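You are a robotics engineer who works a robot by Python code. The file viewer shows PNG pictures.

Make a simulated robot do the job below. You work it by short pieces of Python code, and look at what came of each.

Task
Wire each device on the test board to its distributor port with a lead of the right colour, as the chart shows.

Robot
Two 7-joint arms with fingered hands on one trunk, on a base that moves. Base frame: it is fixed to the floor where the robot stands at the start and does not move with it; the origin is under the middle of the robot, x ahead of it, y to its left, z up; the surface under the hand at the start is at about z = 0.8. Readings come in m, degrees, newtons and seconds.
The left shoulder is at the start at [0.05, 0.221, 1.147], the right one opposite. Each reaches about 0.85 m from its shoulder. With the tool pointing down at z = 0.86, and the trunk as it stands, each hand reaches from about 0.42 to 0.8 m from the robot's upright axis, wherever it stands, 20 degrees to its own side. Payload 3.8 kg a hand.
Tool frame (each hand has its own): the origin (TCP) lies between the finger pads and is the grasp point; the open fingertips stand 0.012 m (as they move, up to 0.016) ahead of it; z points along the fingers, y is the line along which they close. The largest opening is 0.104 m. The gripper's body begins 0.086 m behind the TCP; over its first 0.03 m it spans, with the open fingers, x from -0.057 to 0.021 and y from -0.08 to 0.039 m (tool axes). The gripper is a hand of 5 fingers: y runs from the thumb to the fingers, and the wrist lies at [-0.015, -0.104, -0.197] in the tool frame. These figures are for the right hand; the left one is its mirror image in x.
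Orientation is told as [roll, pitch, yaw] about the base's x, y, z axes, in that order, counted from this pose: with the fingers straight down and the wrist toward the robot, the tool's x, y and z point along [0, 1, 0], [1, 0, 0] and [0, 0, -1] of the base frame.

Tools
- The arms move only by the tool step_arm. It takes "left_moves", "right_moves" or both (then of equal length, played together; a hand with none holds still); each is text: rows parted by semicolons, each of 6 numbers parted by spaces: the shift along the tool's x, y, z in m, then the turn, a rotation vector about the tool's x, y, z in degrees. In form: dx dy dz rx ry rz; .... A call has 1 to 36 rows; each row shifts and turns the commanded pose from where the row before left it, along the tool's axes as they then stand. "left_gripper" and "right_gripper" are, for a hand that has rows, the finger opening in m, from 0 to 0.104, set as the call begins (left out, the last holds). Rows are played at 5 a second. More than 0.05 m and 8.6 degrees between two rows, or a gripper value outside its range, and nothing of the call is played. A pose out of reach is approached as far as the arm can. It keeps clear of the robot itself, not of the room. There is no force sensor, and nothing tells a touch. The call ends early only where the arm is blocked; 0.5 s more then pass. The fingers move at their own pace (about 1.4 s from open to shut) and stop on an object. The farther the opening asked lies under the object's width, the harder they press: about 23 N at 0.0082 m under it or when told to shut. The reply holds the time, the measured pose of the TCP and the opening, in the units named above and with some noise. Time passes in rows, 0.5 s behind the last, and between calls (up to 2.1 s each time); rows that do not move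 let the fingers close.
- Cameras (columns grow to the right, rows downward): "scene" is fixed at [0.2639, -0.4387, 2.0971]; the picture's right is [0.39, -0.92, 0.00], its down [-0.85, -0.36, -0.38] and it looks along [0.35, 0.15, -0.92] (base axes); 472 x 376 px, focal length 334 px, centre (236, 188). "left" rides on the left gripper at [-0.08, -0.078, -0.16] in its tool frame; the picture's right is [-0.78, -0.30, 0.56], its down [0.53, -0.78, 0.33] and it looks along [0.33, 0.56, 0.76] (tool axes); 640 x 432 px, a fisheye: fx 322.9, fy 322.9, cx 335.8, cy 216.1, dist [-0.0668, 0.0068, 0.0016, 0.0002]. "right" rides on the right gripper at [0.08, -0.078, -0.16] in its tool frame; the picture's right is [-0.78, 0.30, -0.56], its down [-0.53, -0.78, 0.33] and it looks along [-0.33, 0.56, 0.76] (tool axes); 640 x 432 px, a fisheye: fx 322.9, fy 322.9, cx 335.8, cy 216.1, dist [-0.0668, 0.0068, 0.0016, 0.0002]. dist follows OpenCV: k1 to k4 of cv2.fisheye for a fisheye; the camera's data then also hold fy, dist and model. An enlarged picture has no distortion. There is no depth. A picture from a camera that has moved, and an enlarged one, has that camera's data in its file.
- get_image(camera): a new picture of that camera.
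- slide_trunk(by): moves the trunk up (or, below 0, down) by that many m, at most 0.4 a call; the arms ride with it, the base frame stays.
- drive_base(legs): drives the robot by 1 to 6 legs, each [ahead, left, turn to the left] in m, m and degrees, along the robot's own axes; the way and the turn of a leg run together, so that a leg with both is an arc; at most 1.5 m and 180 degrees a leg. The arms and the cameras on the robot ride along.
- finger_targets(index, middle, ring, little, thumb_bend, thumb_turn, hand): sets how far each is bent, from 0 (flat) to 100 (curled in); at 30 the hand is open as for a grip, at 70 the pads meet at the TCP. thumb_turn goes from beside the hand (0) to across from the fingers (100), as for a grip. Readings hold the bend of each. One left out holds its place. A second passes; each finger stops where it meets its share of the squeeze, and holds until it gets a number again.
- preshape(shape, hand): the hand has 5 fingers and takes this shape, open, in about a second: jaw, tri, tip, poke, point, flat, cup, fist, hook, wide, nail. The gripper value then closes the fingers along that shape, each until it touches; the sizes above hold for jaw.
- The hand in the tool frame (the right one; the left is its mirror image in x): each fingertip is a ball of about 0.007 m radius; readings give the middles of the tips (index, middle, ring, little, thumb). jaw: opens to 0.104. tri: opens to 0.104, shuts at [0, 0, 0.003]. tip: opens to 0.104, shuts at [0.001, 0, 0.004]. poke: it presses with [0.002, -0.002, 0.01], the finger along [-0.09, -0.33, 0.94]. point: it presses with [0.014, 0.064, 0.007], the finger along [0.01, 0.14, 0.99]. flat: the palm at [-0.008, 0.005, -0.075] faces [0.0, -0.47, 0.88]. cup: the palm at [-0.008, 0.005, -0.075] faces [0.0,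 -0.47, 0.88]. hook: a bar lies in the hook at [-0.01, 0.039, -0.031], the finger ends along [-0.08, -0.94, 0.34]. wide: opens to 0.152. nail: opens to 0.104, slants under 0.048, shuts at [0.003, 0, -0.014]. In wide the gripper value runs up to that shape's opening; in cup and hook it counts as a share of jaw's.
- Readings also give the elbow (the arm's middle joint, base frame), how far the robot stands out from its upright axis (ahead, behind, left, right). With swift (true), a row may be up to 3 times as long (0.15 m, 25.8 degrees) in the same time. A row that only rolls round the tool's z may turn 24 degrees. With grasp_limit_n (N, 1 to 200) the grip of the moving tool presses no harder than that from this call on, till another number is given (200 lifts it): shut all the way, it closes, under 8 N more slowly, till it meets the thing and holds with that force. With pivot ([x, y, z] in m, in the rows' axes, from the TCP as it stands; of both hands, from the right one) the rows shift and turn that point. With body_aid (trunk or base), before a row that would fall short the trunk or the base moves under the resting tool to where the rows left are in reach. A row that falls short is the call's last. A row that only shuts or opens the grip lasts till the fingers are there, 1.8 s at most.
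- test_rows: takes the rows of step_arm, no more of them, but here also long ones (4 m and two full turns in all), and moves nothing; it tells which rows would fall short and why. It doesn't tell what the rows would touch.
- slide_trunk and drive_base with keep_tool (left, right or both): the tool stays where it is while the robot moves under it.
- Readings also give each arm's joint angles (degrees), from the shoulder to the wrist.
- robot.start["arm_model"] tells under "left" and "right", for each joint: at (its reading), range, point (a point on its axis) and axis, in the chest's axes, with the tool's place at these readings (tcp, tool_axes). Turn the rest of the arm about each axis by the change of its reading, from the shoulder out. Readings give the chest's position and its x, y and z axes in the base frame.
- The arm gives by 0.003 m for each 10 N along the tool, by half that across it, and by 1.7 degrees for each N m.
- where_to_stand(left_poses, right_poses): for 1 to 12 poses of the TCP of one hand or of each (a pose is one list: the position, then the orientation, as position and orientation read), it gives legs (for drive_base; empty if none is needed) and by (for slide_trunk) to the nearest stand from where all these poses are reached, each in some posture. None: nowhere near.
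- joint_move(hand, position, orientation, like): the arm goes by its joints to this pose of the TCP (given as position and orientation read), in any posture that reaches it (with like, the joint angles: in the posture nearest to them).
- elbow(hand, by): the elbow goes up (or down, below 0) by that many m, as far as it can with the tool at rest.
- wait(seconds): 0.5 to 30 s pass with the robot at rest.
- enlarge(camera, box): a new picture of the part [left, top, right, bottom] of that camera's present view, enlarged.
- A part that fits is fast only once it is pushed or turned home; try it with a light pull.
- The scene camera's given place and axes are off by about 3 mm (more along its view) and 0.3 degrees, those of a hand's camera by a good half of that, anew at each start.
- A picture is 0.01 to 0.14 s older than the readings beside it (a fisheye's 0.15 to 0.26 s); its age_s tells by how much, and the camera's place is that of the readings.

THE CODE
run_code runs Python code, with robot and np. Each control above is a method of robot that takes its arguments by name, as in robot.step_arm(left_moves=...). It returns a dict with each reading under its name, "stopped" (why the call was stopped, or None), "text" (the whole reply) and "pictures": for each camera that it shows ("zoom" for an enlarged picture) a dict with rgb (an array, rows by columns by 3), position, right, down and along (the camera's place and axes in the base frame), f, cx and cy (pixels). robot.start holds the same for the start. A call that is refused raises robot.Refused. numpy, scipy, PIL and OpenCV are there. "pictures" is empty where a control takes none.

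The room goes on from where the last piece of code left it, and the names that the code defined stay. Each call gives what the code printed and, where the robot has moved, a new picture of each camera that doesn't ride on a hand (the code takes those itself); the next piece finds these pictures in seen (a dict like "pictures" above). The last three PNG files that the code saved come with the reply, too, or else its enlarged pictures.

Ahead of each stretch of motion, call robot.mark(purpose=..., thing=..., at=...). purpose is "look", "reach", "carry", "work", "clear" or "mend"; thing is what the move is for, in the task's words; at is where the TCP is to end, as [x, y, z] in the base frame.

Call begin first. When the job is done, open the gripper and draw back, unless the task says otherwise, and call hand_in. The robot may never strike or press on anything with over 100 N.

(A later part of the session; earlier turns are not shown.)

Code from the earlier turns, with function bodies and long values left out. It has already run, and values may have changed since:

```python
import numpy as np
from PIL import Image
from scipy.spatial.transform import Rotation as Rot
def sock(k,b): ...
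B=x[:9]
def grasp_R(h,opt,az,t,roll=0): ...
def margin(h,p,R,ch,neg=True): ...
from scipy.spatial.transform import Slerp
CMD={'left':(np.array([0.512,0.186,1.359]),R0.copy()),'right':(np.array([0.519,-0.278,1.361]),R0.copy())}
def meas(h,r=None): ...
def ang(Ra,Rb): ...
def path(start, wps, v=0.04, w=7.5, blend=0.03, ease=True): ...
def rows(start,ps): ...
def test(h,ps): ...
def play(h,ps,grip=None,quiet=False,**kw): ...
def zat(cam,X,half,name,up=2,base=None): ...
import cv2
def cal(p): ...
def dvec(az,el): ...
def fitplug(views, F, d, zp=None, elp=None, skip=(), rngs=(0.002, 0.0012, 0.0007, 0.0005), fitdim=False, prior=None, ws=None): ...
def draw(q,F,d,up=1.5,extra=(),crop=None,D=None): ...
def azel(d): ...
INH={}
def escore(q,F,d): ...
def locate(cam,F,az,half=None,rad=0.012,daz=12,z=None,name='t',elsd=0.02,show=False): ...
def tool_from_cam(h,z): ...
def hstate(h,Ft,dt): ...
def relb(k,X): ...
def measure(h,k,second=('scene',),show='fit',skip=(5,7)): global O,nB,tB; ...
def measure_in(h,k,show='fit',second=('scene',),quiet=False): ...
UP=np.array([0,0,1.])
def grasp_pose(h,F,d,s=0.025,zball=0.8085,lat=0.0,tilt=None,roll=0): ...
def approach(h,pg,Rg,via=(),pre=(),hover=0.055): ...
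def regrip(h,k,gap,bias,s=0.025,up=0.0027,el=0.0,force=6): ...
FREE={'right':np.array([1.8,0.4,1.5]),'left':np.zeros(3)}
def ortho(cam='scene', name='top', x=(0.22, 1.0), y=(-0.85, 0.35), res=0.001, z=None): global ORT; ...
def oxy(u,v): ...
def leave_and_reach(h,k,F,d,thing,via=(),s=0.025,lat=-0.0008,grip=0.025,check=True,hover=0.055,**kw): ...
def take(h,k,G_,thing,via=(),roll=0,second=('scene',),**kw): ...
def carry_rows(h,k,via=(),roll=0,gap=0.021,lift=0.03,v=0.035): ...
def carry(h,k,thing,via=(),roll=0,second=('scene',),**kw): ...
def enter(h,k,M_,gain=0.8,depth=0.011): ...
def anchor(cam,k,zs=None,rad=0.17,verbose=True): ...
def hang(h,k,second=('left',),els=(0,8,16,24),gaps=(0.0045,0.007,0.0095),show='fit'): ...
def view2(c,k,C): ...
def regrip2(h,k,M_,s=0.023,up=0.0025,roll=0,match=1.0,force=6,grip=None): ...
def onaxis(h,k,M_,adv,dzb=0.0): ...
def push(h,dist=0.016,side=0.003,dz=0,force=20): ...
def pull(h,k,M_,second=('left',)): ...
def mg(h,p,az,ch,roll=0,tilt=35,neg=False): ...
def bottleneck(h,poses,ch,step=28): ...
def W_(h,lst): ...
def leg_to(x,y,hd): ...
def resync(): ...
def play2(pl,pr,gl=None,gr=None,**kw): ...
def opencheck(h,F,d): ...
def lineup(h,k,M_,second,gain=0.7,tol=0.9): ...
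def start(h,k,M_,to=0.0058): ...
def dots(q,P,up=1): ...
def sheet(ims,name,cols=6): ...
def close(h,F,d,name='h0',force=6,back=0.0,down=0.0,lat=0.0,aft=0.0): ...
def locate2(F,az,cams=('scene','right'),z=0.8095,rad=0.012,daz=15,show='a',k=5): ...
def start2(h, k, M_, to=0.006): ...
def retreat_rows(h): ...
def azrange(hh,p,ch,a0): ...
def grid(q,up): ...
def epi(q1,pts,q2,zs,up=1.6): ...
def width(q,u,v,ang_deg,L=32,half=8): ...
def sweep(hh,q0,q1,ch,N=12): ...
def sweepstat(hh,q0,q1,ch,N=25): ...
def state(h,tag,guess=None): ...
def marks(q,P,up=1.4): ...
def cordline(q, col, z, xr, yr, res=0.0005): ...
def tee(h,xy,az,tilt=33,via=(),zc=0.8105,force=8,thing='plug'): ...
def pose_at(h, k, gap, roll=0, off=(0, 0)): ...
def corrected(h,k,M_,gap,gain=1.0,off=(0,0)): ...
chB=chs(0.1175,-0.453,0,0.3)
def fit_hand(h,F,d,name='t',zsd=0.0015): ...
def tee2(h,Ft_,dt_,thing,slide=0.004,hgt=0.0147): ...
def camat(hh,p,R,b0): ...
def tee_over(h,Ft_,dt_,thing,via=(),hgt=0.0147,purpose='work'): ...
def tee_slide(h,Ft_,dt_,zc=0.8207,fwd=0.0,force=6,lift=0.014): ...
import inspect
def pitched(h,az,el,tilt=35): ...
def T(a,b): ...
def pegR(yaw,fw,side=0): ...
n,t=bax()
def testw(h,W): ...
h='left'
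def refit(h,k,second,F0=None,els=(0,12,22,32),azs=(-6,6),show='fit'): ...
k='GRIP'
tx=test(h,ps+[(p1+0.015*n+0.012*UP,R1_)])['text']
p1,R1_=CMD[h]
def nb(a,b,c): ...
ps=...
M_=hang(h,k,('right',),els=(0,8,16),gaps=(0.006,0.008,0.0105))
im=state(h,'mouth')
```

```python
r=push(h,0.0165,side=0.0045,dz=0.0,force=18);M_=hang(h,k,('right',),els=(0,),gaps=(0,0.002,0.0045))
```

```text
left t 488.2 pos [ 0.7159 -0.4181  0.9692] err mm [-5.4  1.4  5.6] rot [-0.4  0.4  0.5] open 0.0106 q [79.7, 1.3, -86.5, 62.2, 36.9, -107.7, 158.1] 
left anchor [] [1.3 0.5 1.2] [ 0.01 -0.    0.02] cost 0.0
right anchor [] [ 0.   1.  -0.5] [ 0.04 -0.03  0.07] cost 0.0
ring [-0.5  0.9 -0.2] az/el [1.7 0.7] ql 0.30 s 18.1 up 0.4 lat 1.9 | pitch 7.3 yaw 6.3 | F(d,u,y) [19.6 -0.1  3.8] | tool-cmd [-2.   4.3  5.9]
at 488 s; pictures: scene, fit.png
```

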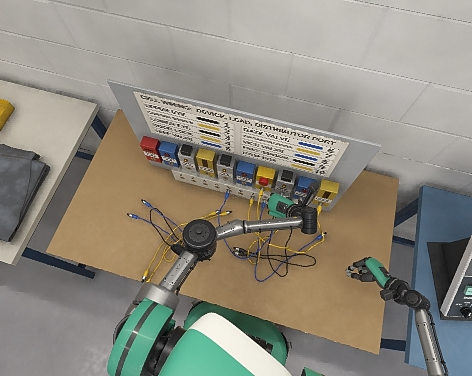

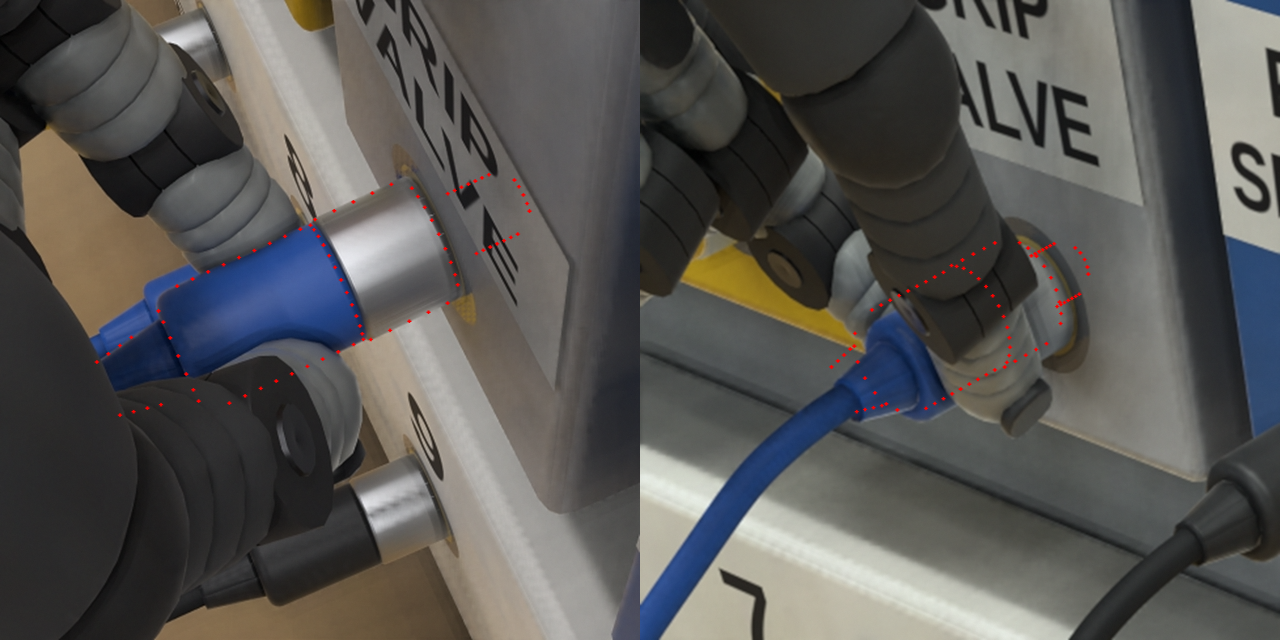

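```python
M2=pull(h,k,M_,('right',))
zb=zat('right',sock(k,B)-0.008*n,16,'c',0);za=zat('left',sock(k,B)-0.006*n,35,'c',0);sheet([za['rgb'],zb['rgb']],'g',2)
```

```text
left t 489.1 pos [ 0.7134 -0.4164  0.9678] err mm [3.6 1.4 2.9] rot [-0.5  0.   0.2] open 0.0102 q [80.3, 3.0, -87.8, 65.8, 38.2, -108.3, 160.1] 
left anchor [] [1.3 0.5 1.2] [ 0.01 -0.    0.02] cost 0.0
right anchor [] [ 0.   1.  -0.5] [ 0.04 -0.03  0.07] cost 0.0
ring [-0.4  1.2  1.1] az/el [-0.2  2.6] ql 0.33 s 21.3 up 0.5 lat 0.7 | pitch 8.6 yaw 4.6 | F(d,u,y) [22.9  0.9  2.4] | tool-cmd [6.1 3.3 4.9]
HOLDS
at 489 s; pictures: scene, a.png, g.png
```

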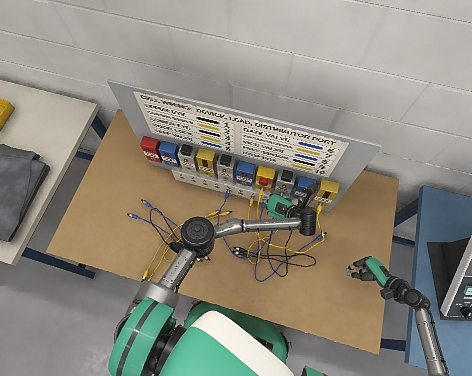

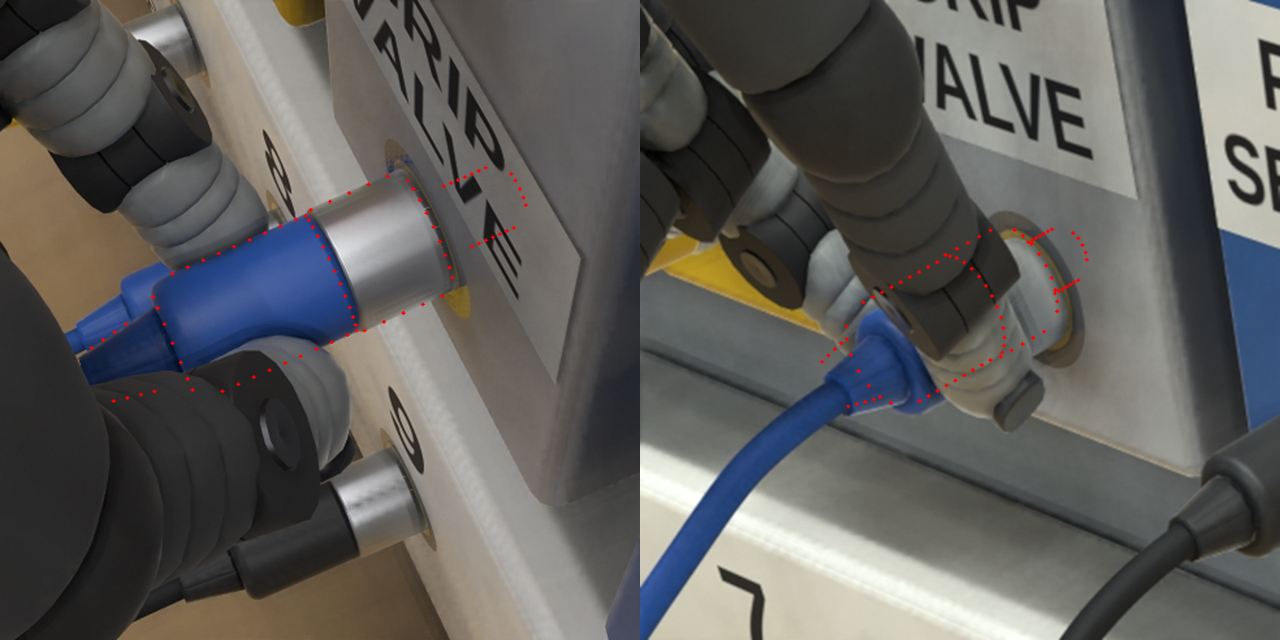

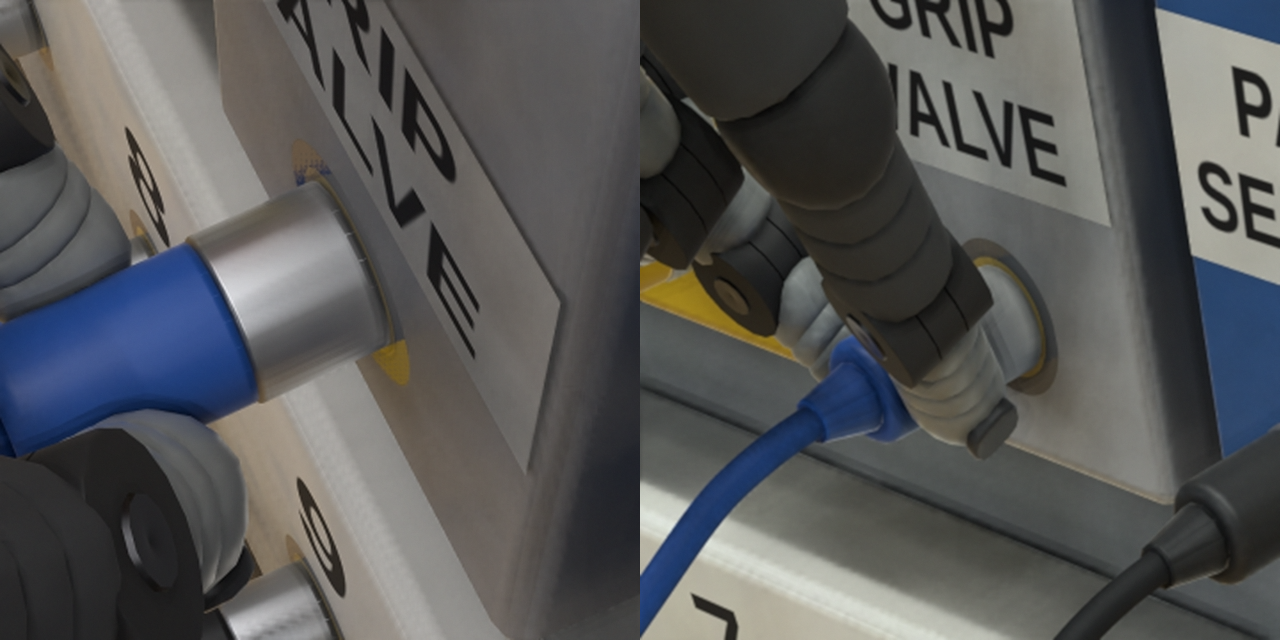

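```python
ortho(x=(0.22,0.76),y=(-0.42,0.25),res=0.0006,name='top')
Fb1,db1,_,i1,_=locate('scene',np.array([0.549,0.104]),78,elsd=0.06)
Fb2,db2,_,i2,_=locate('scene',np.array([0.473,0.128]),95,elsd=0.06)
Fka,dka,_,i3,_=locate('scene',np.array([0.438,-0.24]),-92,elsd=0.06)
Fkb,dkb,_,i4,_=locate('scene',np.array([0.421,-0.213]),-88,elsd=0.06)
sheet([i1,i2,i3,i4],'a',4)
for tilt in(15,25,35):
    print(tilt,'left',[(p,int(mg('left',p,-102,chB,tilt=tilt))) for p in[(0.543,0.075,0.812),(0.56,0.17,0.812)]],'right',[(p,az,int(mg('right',p,az,chB,tilt=tilt))) for p,az in[((0.438,-0.228,0.812),88),((0.40,-0.38,0.812),80),((0.39,-0.5,0.812),85),((0.39,-0.58,0.812),90)]])
```

```text
scene F [0.546  0.1035 0.8095] [78.1 -0.3] ql 0.80
scene F [0.4725 0.1267 0.8095] [95.4  1.6] ql 0.83
scene F [ 0.4369 -0.2394  0.8095] [-97.6   0.3] ql 0.57
scene F [ 0.4202 -0.2136  0.8094] [-86.7  -1.6] ql 0.45
15 left [((0.543, 0.075, 0.812), 51), ((0.56, 0.17, 0.812), -1)] right [((0.438, -0.228, 0.812), 88, 18), ((0.4, -0.38, 0.812), 80, 25), ((0.39, -0.5, 0.812), 85, 9), ((0.39, -0.58, 0.812), 90, 4)]
25 left [((0.543, 0.075, 0.812), 37), ((0.56, 0.17, 0.812), -1)] right [((0.438, -0.228, 0.812), 88, 24), ((0.4, -0.38, 0.812), 80, 22), ((0.39, -0.5, 0.812), 85, 9), ((0.39, -0.58, 0.812), 90, 7)]
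35 left [((0.543, 0.075, 0.812), 13), ((0.56, 0.17, 0.812), -1)] right [((0.438, -0.228, 0.812), 88, 29), ((0.4, -0.38, 0.812), 80, 21), ((0.39, -0.5, 0.812), 85, 10), ((0.39, -0.58, 0.812), 90, 11)]
at 489 s; pictures: top.png, a.png
```

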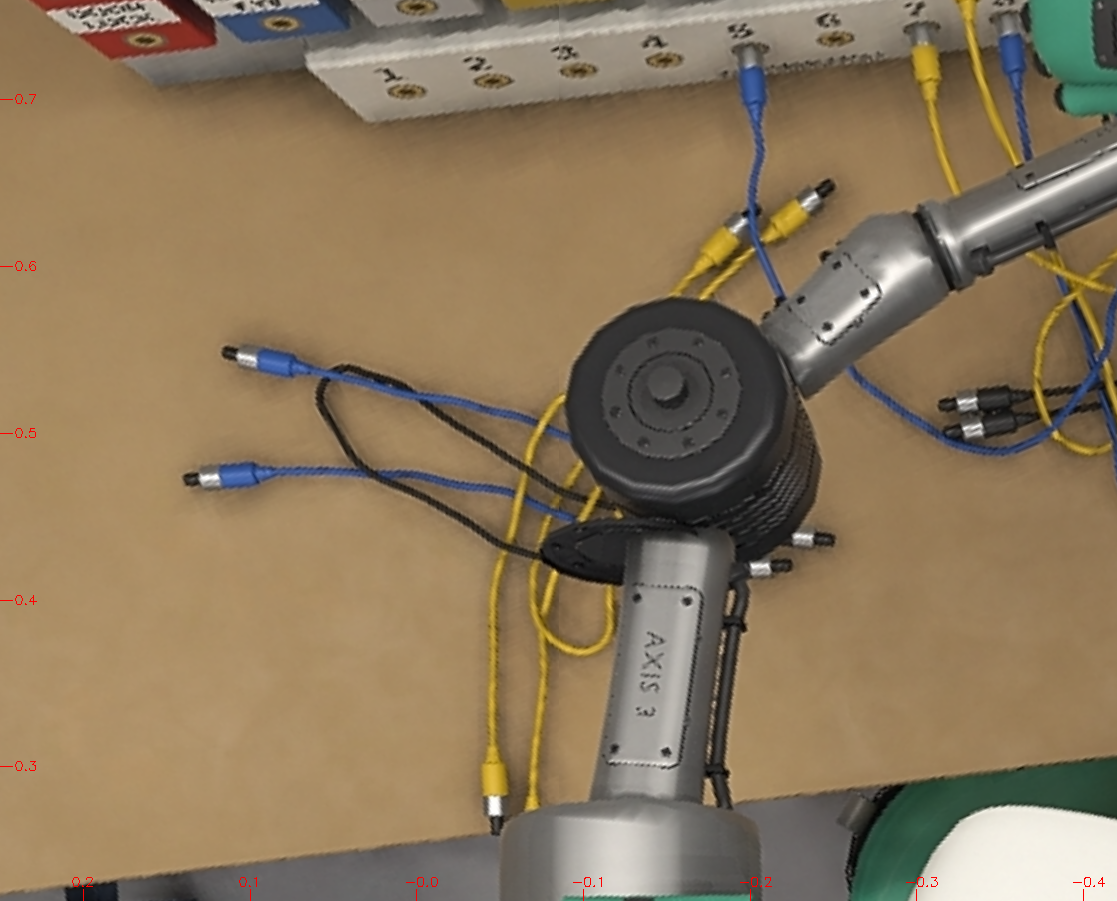

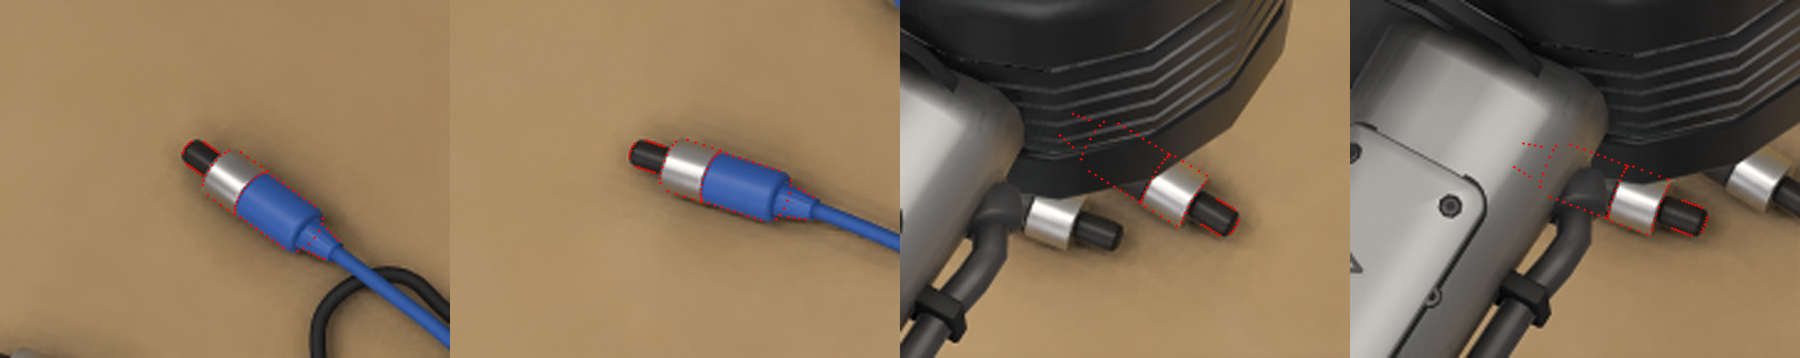

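```python
h='left'
def hold_pose(h,F,d,s,tilt,z=0.8075,rev=True,roll=0):
    az=np.degrees(np.arctan2(d[1],d[0]))+(180 if rev else 0);R=grasp_R(h,'B',az,tilt,roll);G=F-s*d;G[2]=z;return G-R@np.array([0,0,0.0035]),R
for tilt in(10,0,-10):print(tilt,[(p,int(mg('left',p,-102,chB,tilt=tilt))) for p in[(0.5415,0.082,0.812),(0.56,0.13,0.812),(0.57,0.17,0.812)]])
pgL,RgL=hold_pose(h,Fb1,db1,0.022,0)
pre,wp=retreat_rows(h);pre=[(p+0.002*n,R) for p,R in pre]
psL=approach(h,pgL,RgL,[wp,(np.array([0.60,-0.27,1.03]),grasp_R(h,'B',-25,30,0)),(np.array([0.56,-0.05,0.95]),grasp_R(h,'B',-70,15,0))],pre,0.055)
print(len(psL),test(h,psL+path(psL[-1],[(pgL+[0.025,0.085,0],RgL)]))['text'])
```

```text
10 [((0.5415, 0.082, 0.812), 56), ((0.56, 0.13, 0.812), 36), ((0.57, 0.17, 0.812), 3)]
0 [((0.5415, 0.082, 0.812), 59), ((0.56, 0.13, 0.812), 50), ((0.57, 0.17, 0.812), 33)]
-10 [((0.5415, 0.082, 0.812), 55), ((0.56, 0.13, 0.812), 60), ((0.57, 0.17, 0.812), 47)]
24 every row is in reach
left fingertips at the last pose, as now bent (base frame): [[0.577, 0.162, 0.806], [0.565, 0.174, 0.868], [0.567, 0.191, 0.875], [0.568, 0.203, 0.88], [0.553, 0.166, 0.807]]
at 489 s; pictures: scene
```

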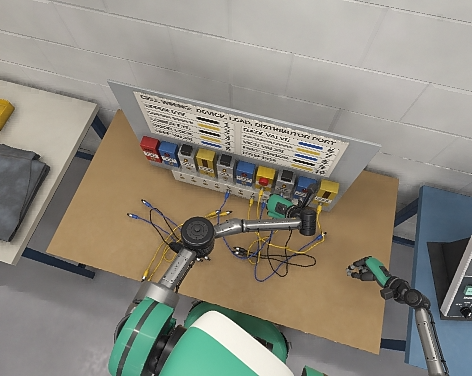

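```python
Fka=np.array([0.4385,-0.2392,0.8095]);dka=dvec(np.radians(-94),0)
pgR,RgR=hold_pose('right',Fka,dka,0.013,30)
psR=path(CMD['right'],[(np.array([0.47,-0.50,0.95]),grasp_R('right','B',100,33,0)),(pgR+0.045*UP,RgR)],v=0.04,blend=0.04)
pl=psL[2:]+[psL[-1]];pr=[CMD['right']]*(len(pl)-len(psR)-1)+psR+[psR[-1]]
tx=robot.test_rows(left_moves=rows(CMD['left'],pl),right_moves=rows(CMD['right'],pr))['text'];print(len(pl),len(psR),tx)
if tx.startswith('every'):
    robot.mark(purpose='clear',thing='plug in GRIP VALVE',at=wp[0].tolist());play(h,psL[:2],grip=0.025,quiet=True)
    robot.mark(purpose='reach',thing='blue and black plugs, to draw the black lead out of the heap',at=pgL.tolist())
    r=play2(pl,pr,gr=0.023);print(r['left_fingertips'][0],r['left_fingertips'][4])
    Fl,dl,im1=fit_hand('left',Fb1,db1,zsd=0.0005);Fr,dr,im2=fit_hand('right',Fka,dka,zsd=0.0005);sheet([im1,im2],'g',2)
    p,R=meas('left');print('left rel',R.T@(Fl-0.022*dl-p))
```

```text
23 15 every row is in reach
left fingertips at the last pose, as now bent (base frame): [[0.552, 0.077, 0.807], [0.541, 0.089, 0.869], [0.542, 0.106, 0.876], [0.544, 0.118, 0.881], [0.529, 0.081, 0.808]]
right fingertips at the last pose, as now bent (base frame): [[0.447, -0.225, 0.852], [0.436, -0.264, 0.902], [0.432, -0.282, 0.899], [0.43, -0.294, 0.898], [0.436, -0.227, 0.852]]
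left t 495.5 pos [0.5404 0.0809 0.8116] err mm [-1.  -1.1  0.6] rot [-0.3  0.1  0.3] open 0.0252 q [64.5, 86.4, -98.4, 81.5, 127.7, -20.3, -46.2] 
right t 495.5 pos [ 0.4394 -0.2298  0.8558] err mm [ 0.1 -1.8  0.3] rot [-0.1 -0.2  0.1] open 0.0232 q [40.1, 3.6, -87.1, 101.2, -4.4, -76.7, 108.9] 
[-0.0009, 0.0197, 0.0041] [0.0001, -0.0196, 0.0026]
fit [0.5476 0.103  0.8104] [76.  -5.2] ql 0.60
fit [ 0.4344 -0.234   0.8094] [-99.5  -1.8] ql 0.13
left rel [ 0.0012  0.0017 -0.0008]
at 495 s; pictures: scene, g.png
```

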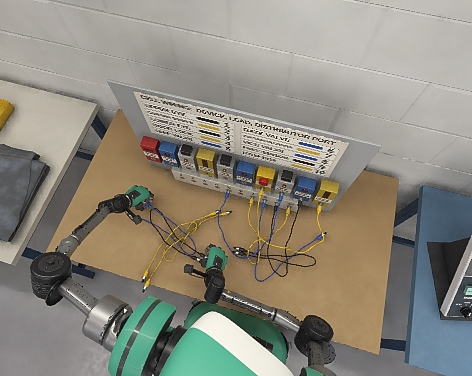

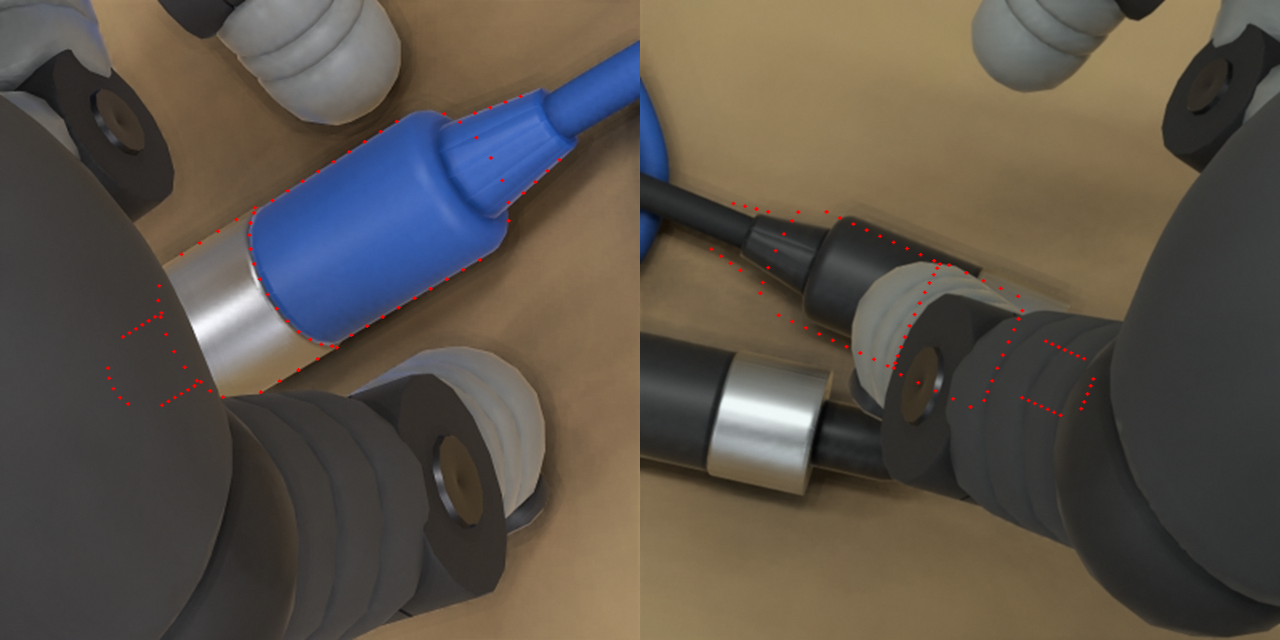

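```python
q=cal(zat('right',np.array([0.435,-0.22,0.8095]),60,'t',0));best=None
for dx in(-0.002,0.002):
  for dy in(-0.003,0,0.003):
    o_=fitplug([q],Fka+[dx,dy,0],dka,zp=(0.8095,0.0003),elp=(0,0.02),skip=(0,1,2,3),rngs=(0.002,0.001,0.0006))
    if best is None or o_[2]>best[2]:best=o_
print(best[0],azel(best[1]),best[2]);sheet([draw(q,Fka,dka,1),draw(q,best[0],best[1],1)],'g',2)
```

```text
[ 0.4351 -0.2414  0.8096] [-97.7  -1.5] 0.2857142857142857
at 495 s; pictures: g.png
```

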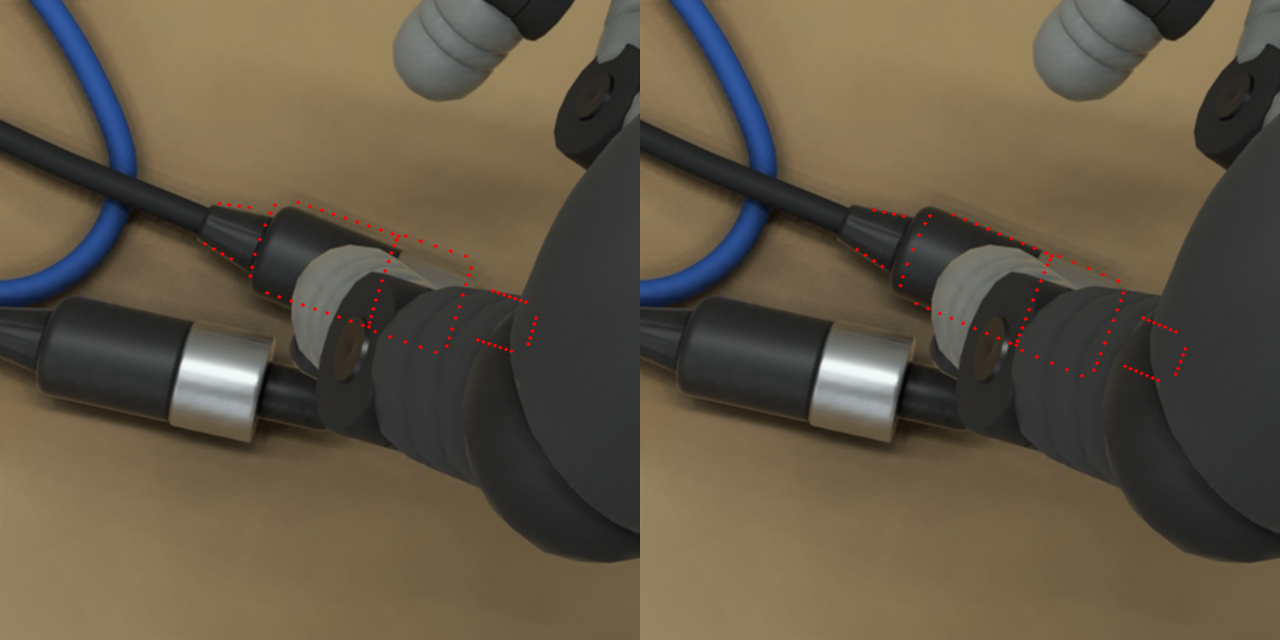

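```python
Fka=np.array([0.4352,-0.2402,0.8095]);dka=dvec(np.radians(-98),0)
pa,RgR=hold_pose('right',Fka,dka,0.000,30,z=0.8078);pb,_=hold_pose('right',Fka,dka,0.017,30,z=0.8075);off=np.array([0.001,0.001,0])
pr=[(pa+off+a*UP,RgR) for a in(0.03,0.014,0.004,0.0)]+[(0.5*(pa+pb)+off,RgR),(pb+off,RgR),(pb+off,RgR)]
play('right',pr,quiet=True)
pL=CMD['left'][0]+0.0007*CMD['left'][1][:,1]
r=play2([(pL,CMD['left'][1])]*3,[CMD['right']]*3,gl=0.0,gr=0.0,grasp_limit_n=14)
for hh in('left','right'):print(r[hh+'_fingertips'][0],r[hh+'_fingertips'][4])
sheet([zat(hh,meas(hh)[0],70,'t',0)['rgb'] for hh in('left','right')],'g',2)
```

```text
left t 498.7 pos [0.5417 0.0812 0.8124] err mm [-0.4 -0.6  1.4] rot [-0.3 -0.   0.4] open 0.0096 q [64.5, 86.3, -98.4, 81.5, 127.6, -20.2, -46.1] 
right t 498.7 pos [ 0.4376 -0.2213  0.8127] err mm [-0.7  2.8  2.2] rot [0.1 0.1 0.1] open 0.0079 q [37.1, 1.0, -89.6, 93.1, -9.5, -73.8, 114.8] 
[-0.0025, 0.0117, 0.0043] [-0.0003, -0.0122, 0.0034]
[0.0013, 0.0088, 0.0041] [0.0012, -0.0135, 0.0035]
at 499 s; pictures: scene, g.png
```

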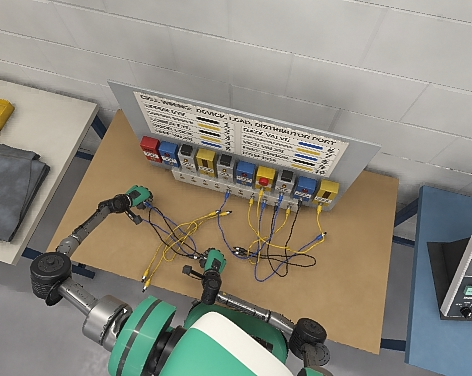

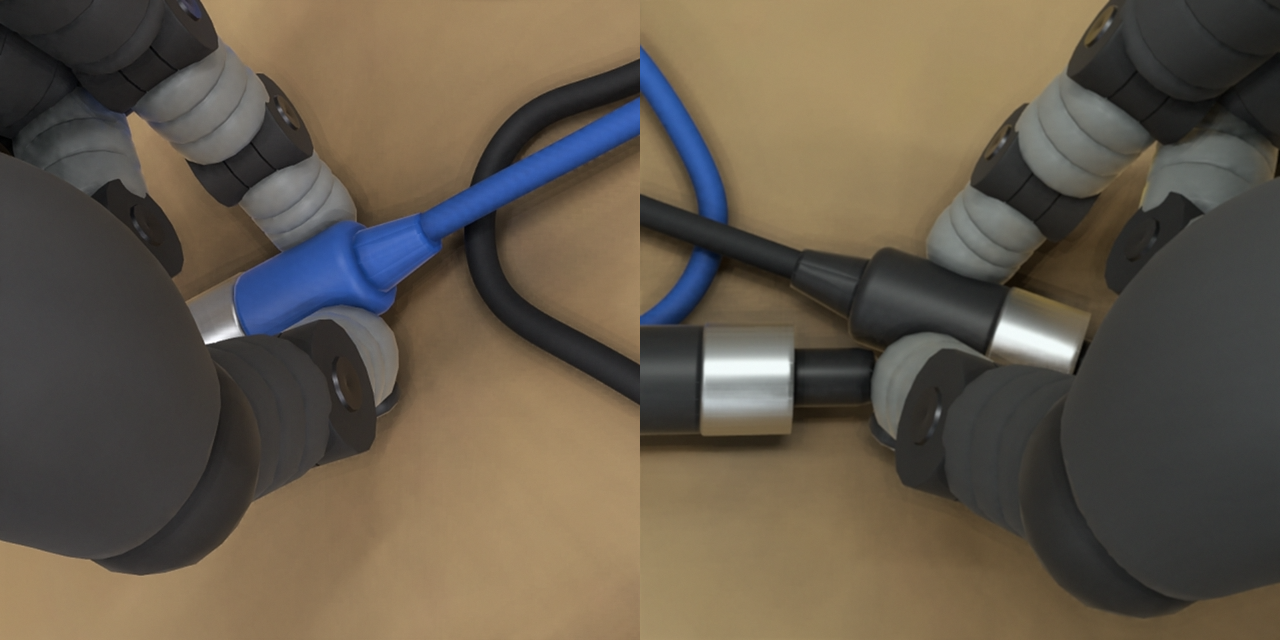

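```python
pl=path(CMD['left'],[(CMD['left'][0]+[0.025,0.085,0.001],CMD['left'][1])],v=0.013);pr=path(CMD['right'],[(CMD['right'][0]+[-0.008,-0.065,0.0015],CMD['right'][1])],v=0.010)
robot.mark(purpose='work',thing='black lead, drawn out of the heap',at=pr[-1][0].tolist())
r=play2(pl,pr)
ortho(x=(0.22,0.76),y=(-0.42,0.25),res=0.0006,name='top');sheet([zat(hh,meas(hh)[0],70,'t',0)['rgb'] for hh in('left','right')],'g',2)
```

```text
left t 500.9 pos [0.5659 0.1647 0.8112] err mm [-1.2 -2.1 -0.8] rot [-0.5  0.   0.1] open 0.01 q [64.2, 74.9, -97.7, 51.5, 151.1, -35.8, -70.9] 
right t 500.9 pos [ 0.4313 -0.2888  0.8133] err mm [1.  0.3 1.3] rot [-0.  -0.1 -0. ] open 0.0074 q [36.4, 13.9, -89.7, 106.5, -10.3, -74.6, 114.8]
at 501 s; pictures: scene, top.png, g.png
```

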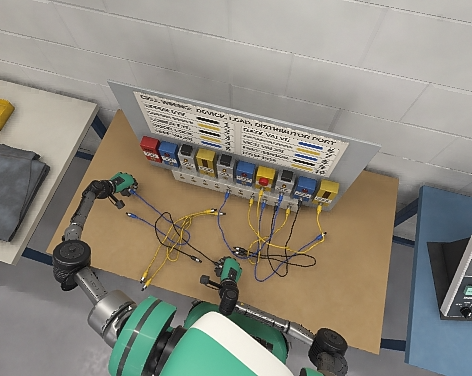

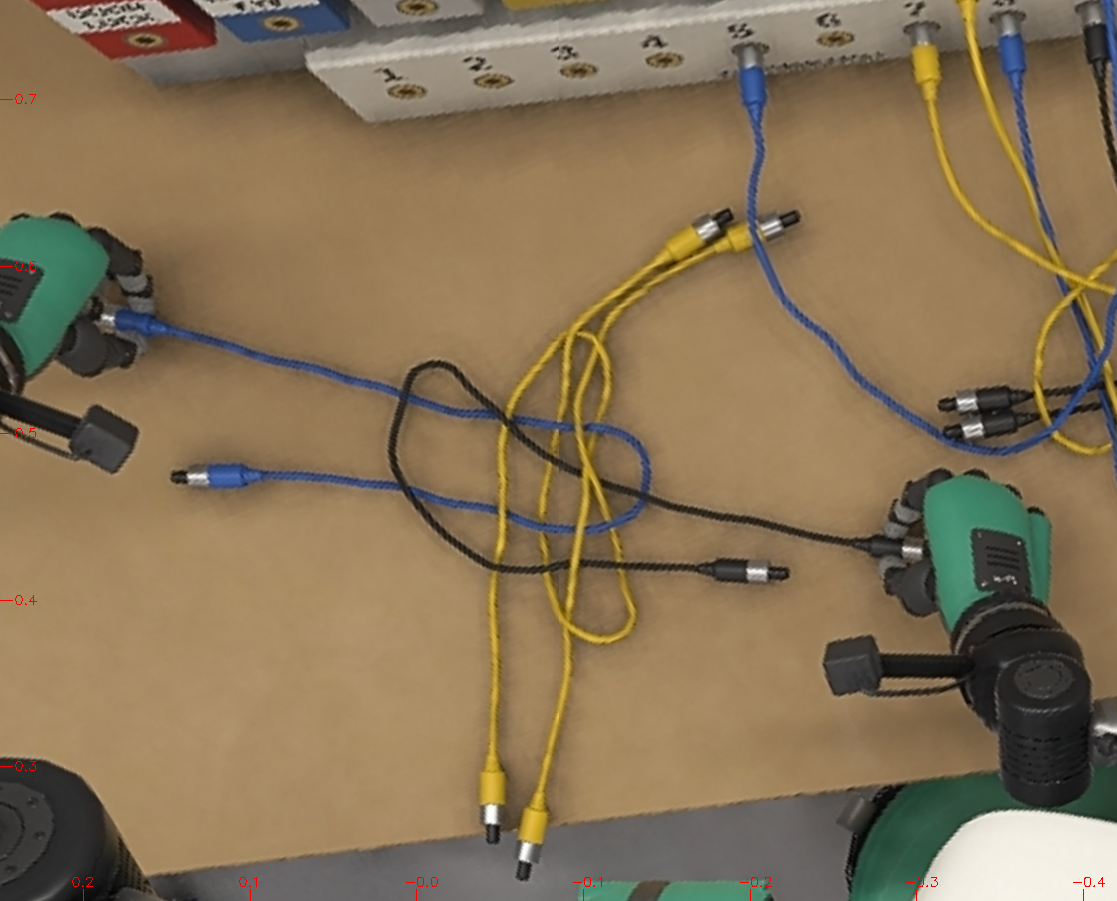

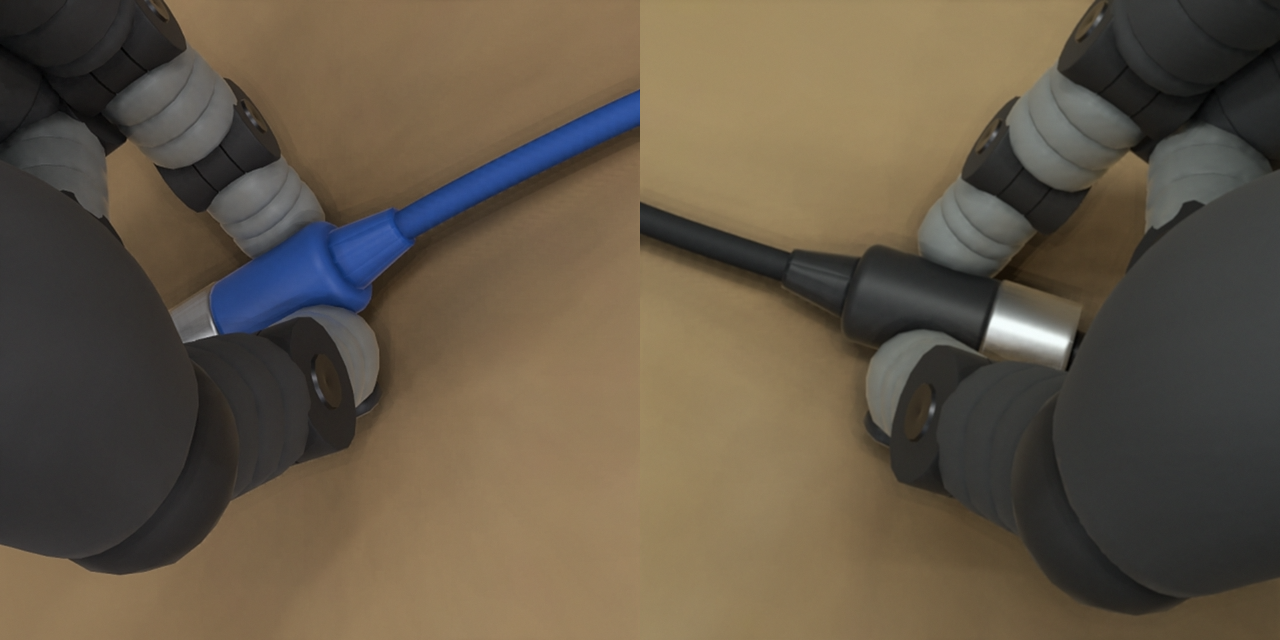

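```python
c=np.array([0,0,0.0035]);pL,RL=CMD['left'];pR,RR_=CMD['right']
for xy,tilt in[((0.615,0.21),-20),((0.63,0.20),-20),((0.60,0.22),-20),((0.60,0.20),-15)]:
    R1=grasp_R('left','B',-112,tilt,0);pl=path(CMD['left'],[(np.r_[xy,0.8085]-R1@c,R1)],v=0.008);print(xy,tilt,int(margin('left',pl[-1][0],R1,chB)[0]),test('left',pl)['text'].split('\n')[0][:150])
pr=path(CMD['right'],[(np.array([0.405,-0.40,pR[2]]),grasp_R('right','B',78,30,0)),(np.array([0.395,-0.55,pR[2]]),grasp_R('right','B',86,30,0))],v=0.02,blend=0.04);print(len(pr),test('right',pr)['text'])
```

```text
(0.615, 0.21) -20 25 every row is in reach
(0.63, 0.2) -20 24 every row is in reach
(0.6, 0.22) -20 26 every row is in reach
(0.6, 0.2) -15 27 every row is in reach
15 every row is in reach
right fingertips at the last pose, as now bent (base frame): [[0.406, -0.548, 0.809], [0.391, -0.586, 0.859], [0.388, -0.604, 0.856], [0.386, -0.617, 0.855], [0.382, -0.547, 0.809]]
at 501 s; pictures: scene
```

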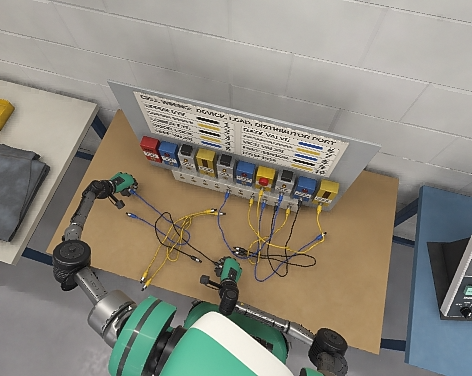

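```python
R1=grasp_R('left','B',-110,-15,0);pl=path(CMD['left'],[(np.array([0.603,0.205,0.8085])-R1@c,R1)],v=0.006,w=2)
robot.mark(purpose='work',thing='black lead, drawn out of the heap',at=pr[-1][0].tolist())
r=play2(pl,pr)
ortho(x=(0.22,0.76),y=(-0.62,0.28),res=0.00065,name='top');sheet([zat(hh,meas(hh)[0],70,'t',0)['rgb'] for hh in('left','right')],'g',2)
```

```text
left t 504.7 pos [0.601  0.2019 0.8118] err mm [-1.7 -2.2 -0.1] rot [-0.6  0.1  0.2] open 0.0097 q [56.5, 67.7, -82.5, 40.5, 140.8, -33.9, -83.0] 
right t 504.7 pos [ 0.394  -0.5494  0.8127] err mm [-1.   0.6  0.7] rot [ 0.2 -0.2 -0.2] open 0.0079 q [34.0, 70.4, -93.1, 135.7, -20.3, -46.2, 122.9]
at 506 s; pictures: scene, top.png, g.png
```

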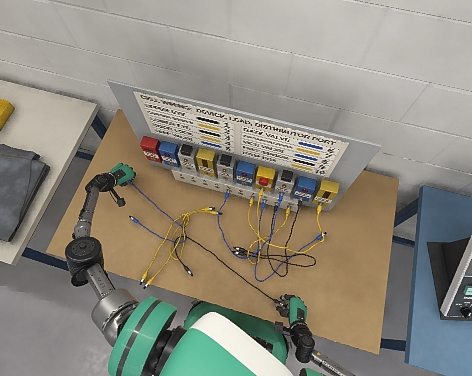

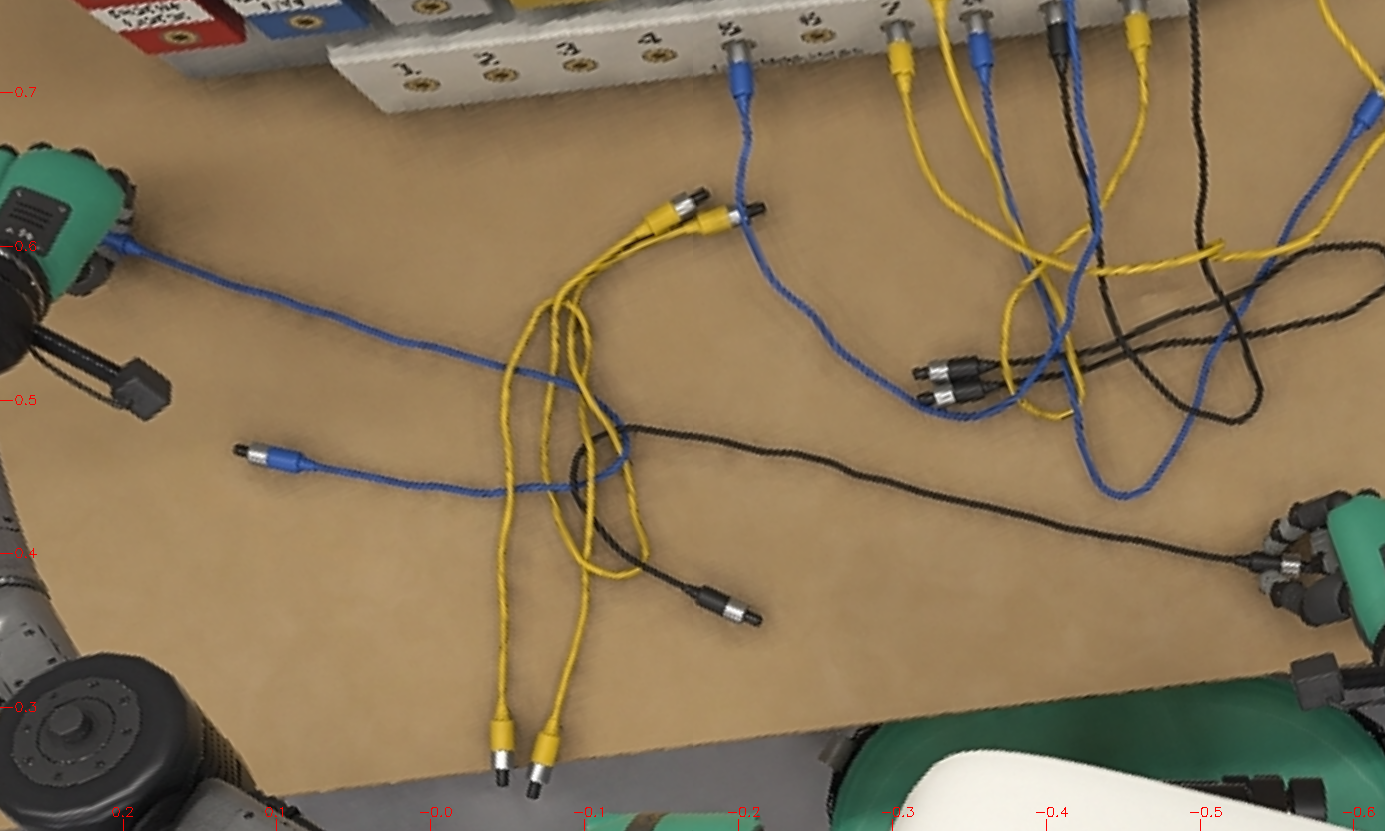

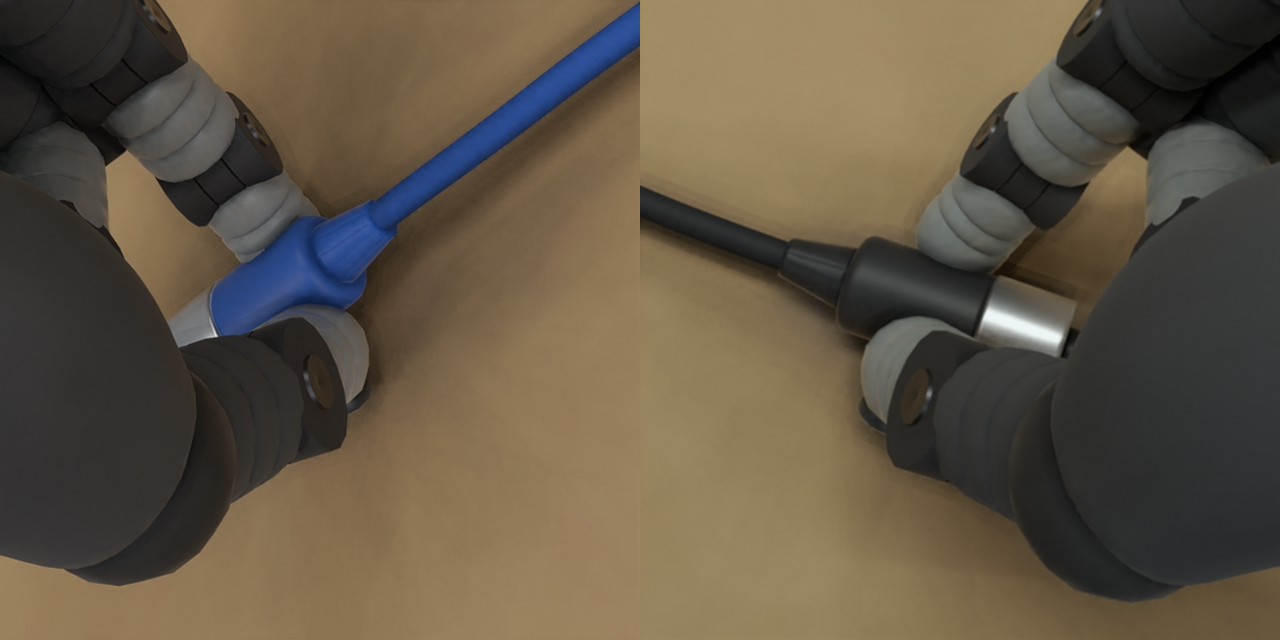

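```python
z2=zat('scene',np.array([0.49,-0.10,0.81]),26,'b',0);Image.fromarray(cv2.resize(z2['rgb'],None,fx=2.6,fy=2.6,interpolation=cv2.INTER_CUBIC)).save('a.png')
zb=zat('right',np.array([0.49,-0.10,0.81]),48,'c',0);Image.fromarray(cv2.resize(zb['rgb'],None,fx=1.6,fy=1.6,interpolation=cv2.INTER_CUBIC)).save('b.png')
zc=zat('left',np.array([0.49,-0.10,0.81]),60,'c',0);Image.fromarray(cv2.resize(zc['rgb'],None,fx=1.6,fy=1.6,interpolation=cv2.INTER_CUBIC)).save('c.png')
```

```text
Traceback (most recent call last):
  File "code264", line 4, in <module>
    zc=zat('left',np.array([0.49,-0.10,0.81]),60,'c',0);Image.fromarray(cv2.resize(zc['rgb'],None,fx=1.6,fy=1.6,interpolation=cv2.INTER_CUBIC)).save('c.png')
  File "code14", line 10, in zat
    r=robot.enlarge(camera=cam,box=[int(round(b)) for b in box]);z=r['pictures']['zoom'];Z[name]=z;z['cam']=cam
Refused: the op, or a key or number that it needs
at 510 s; pictures: a.png, b.png
```

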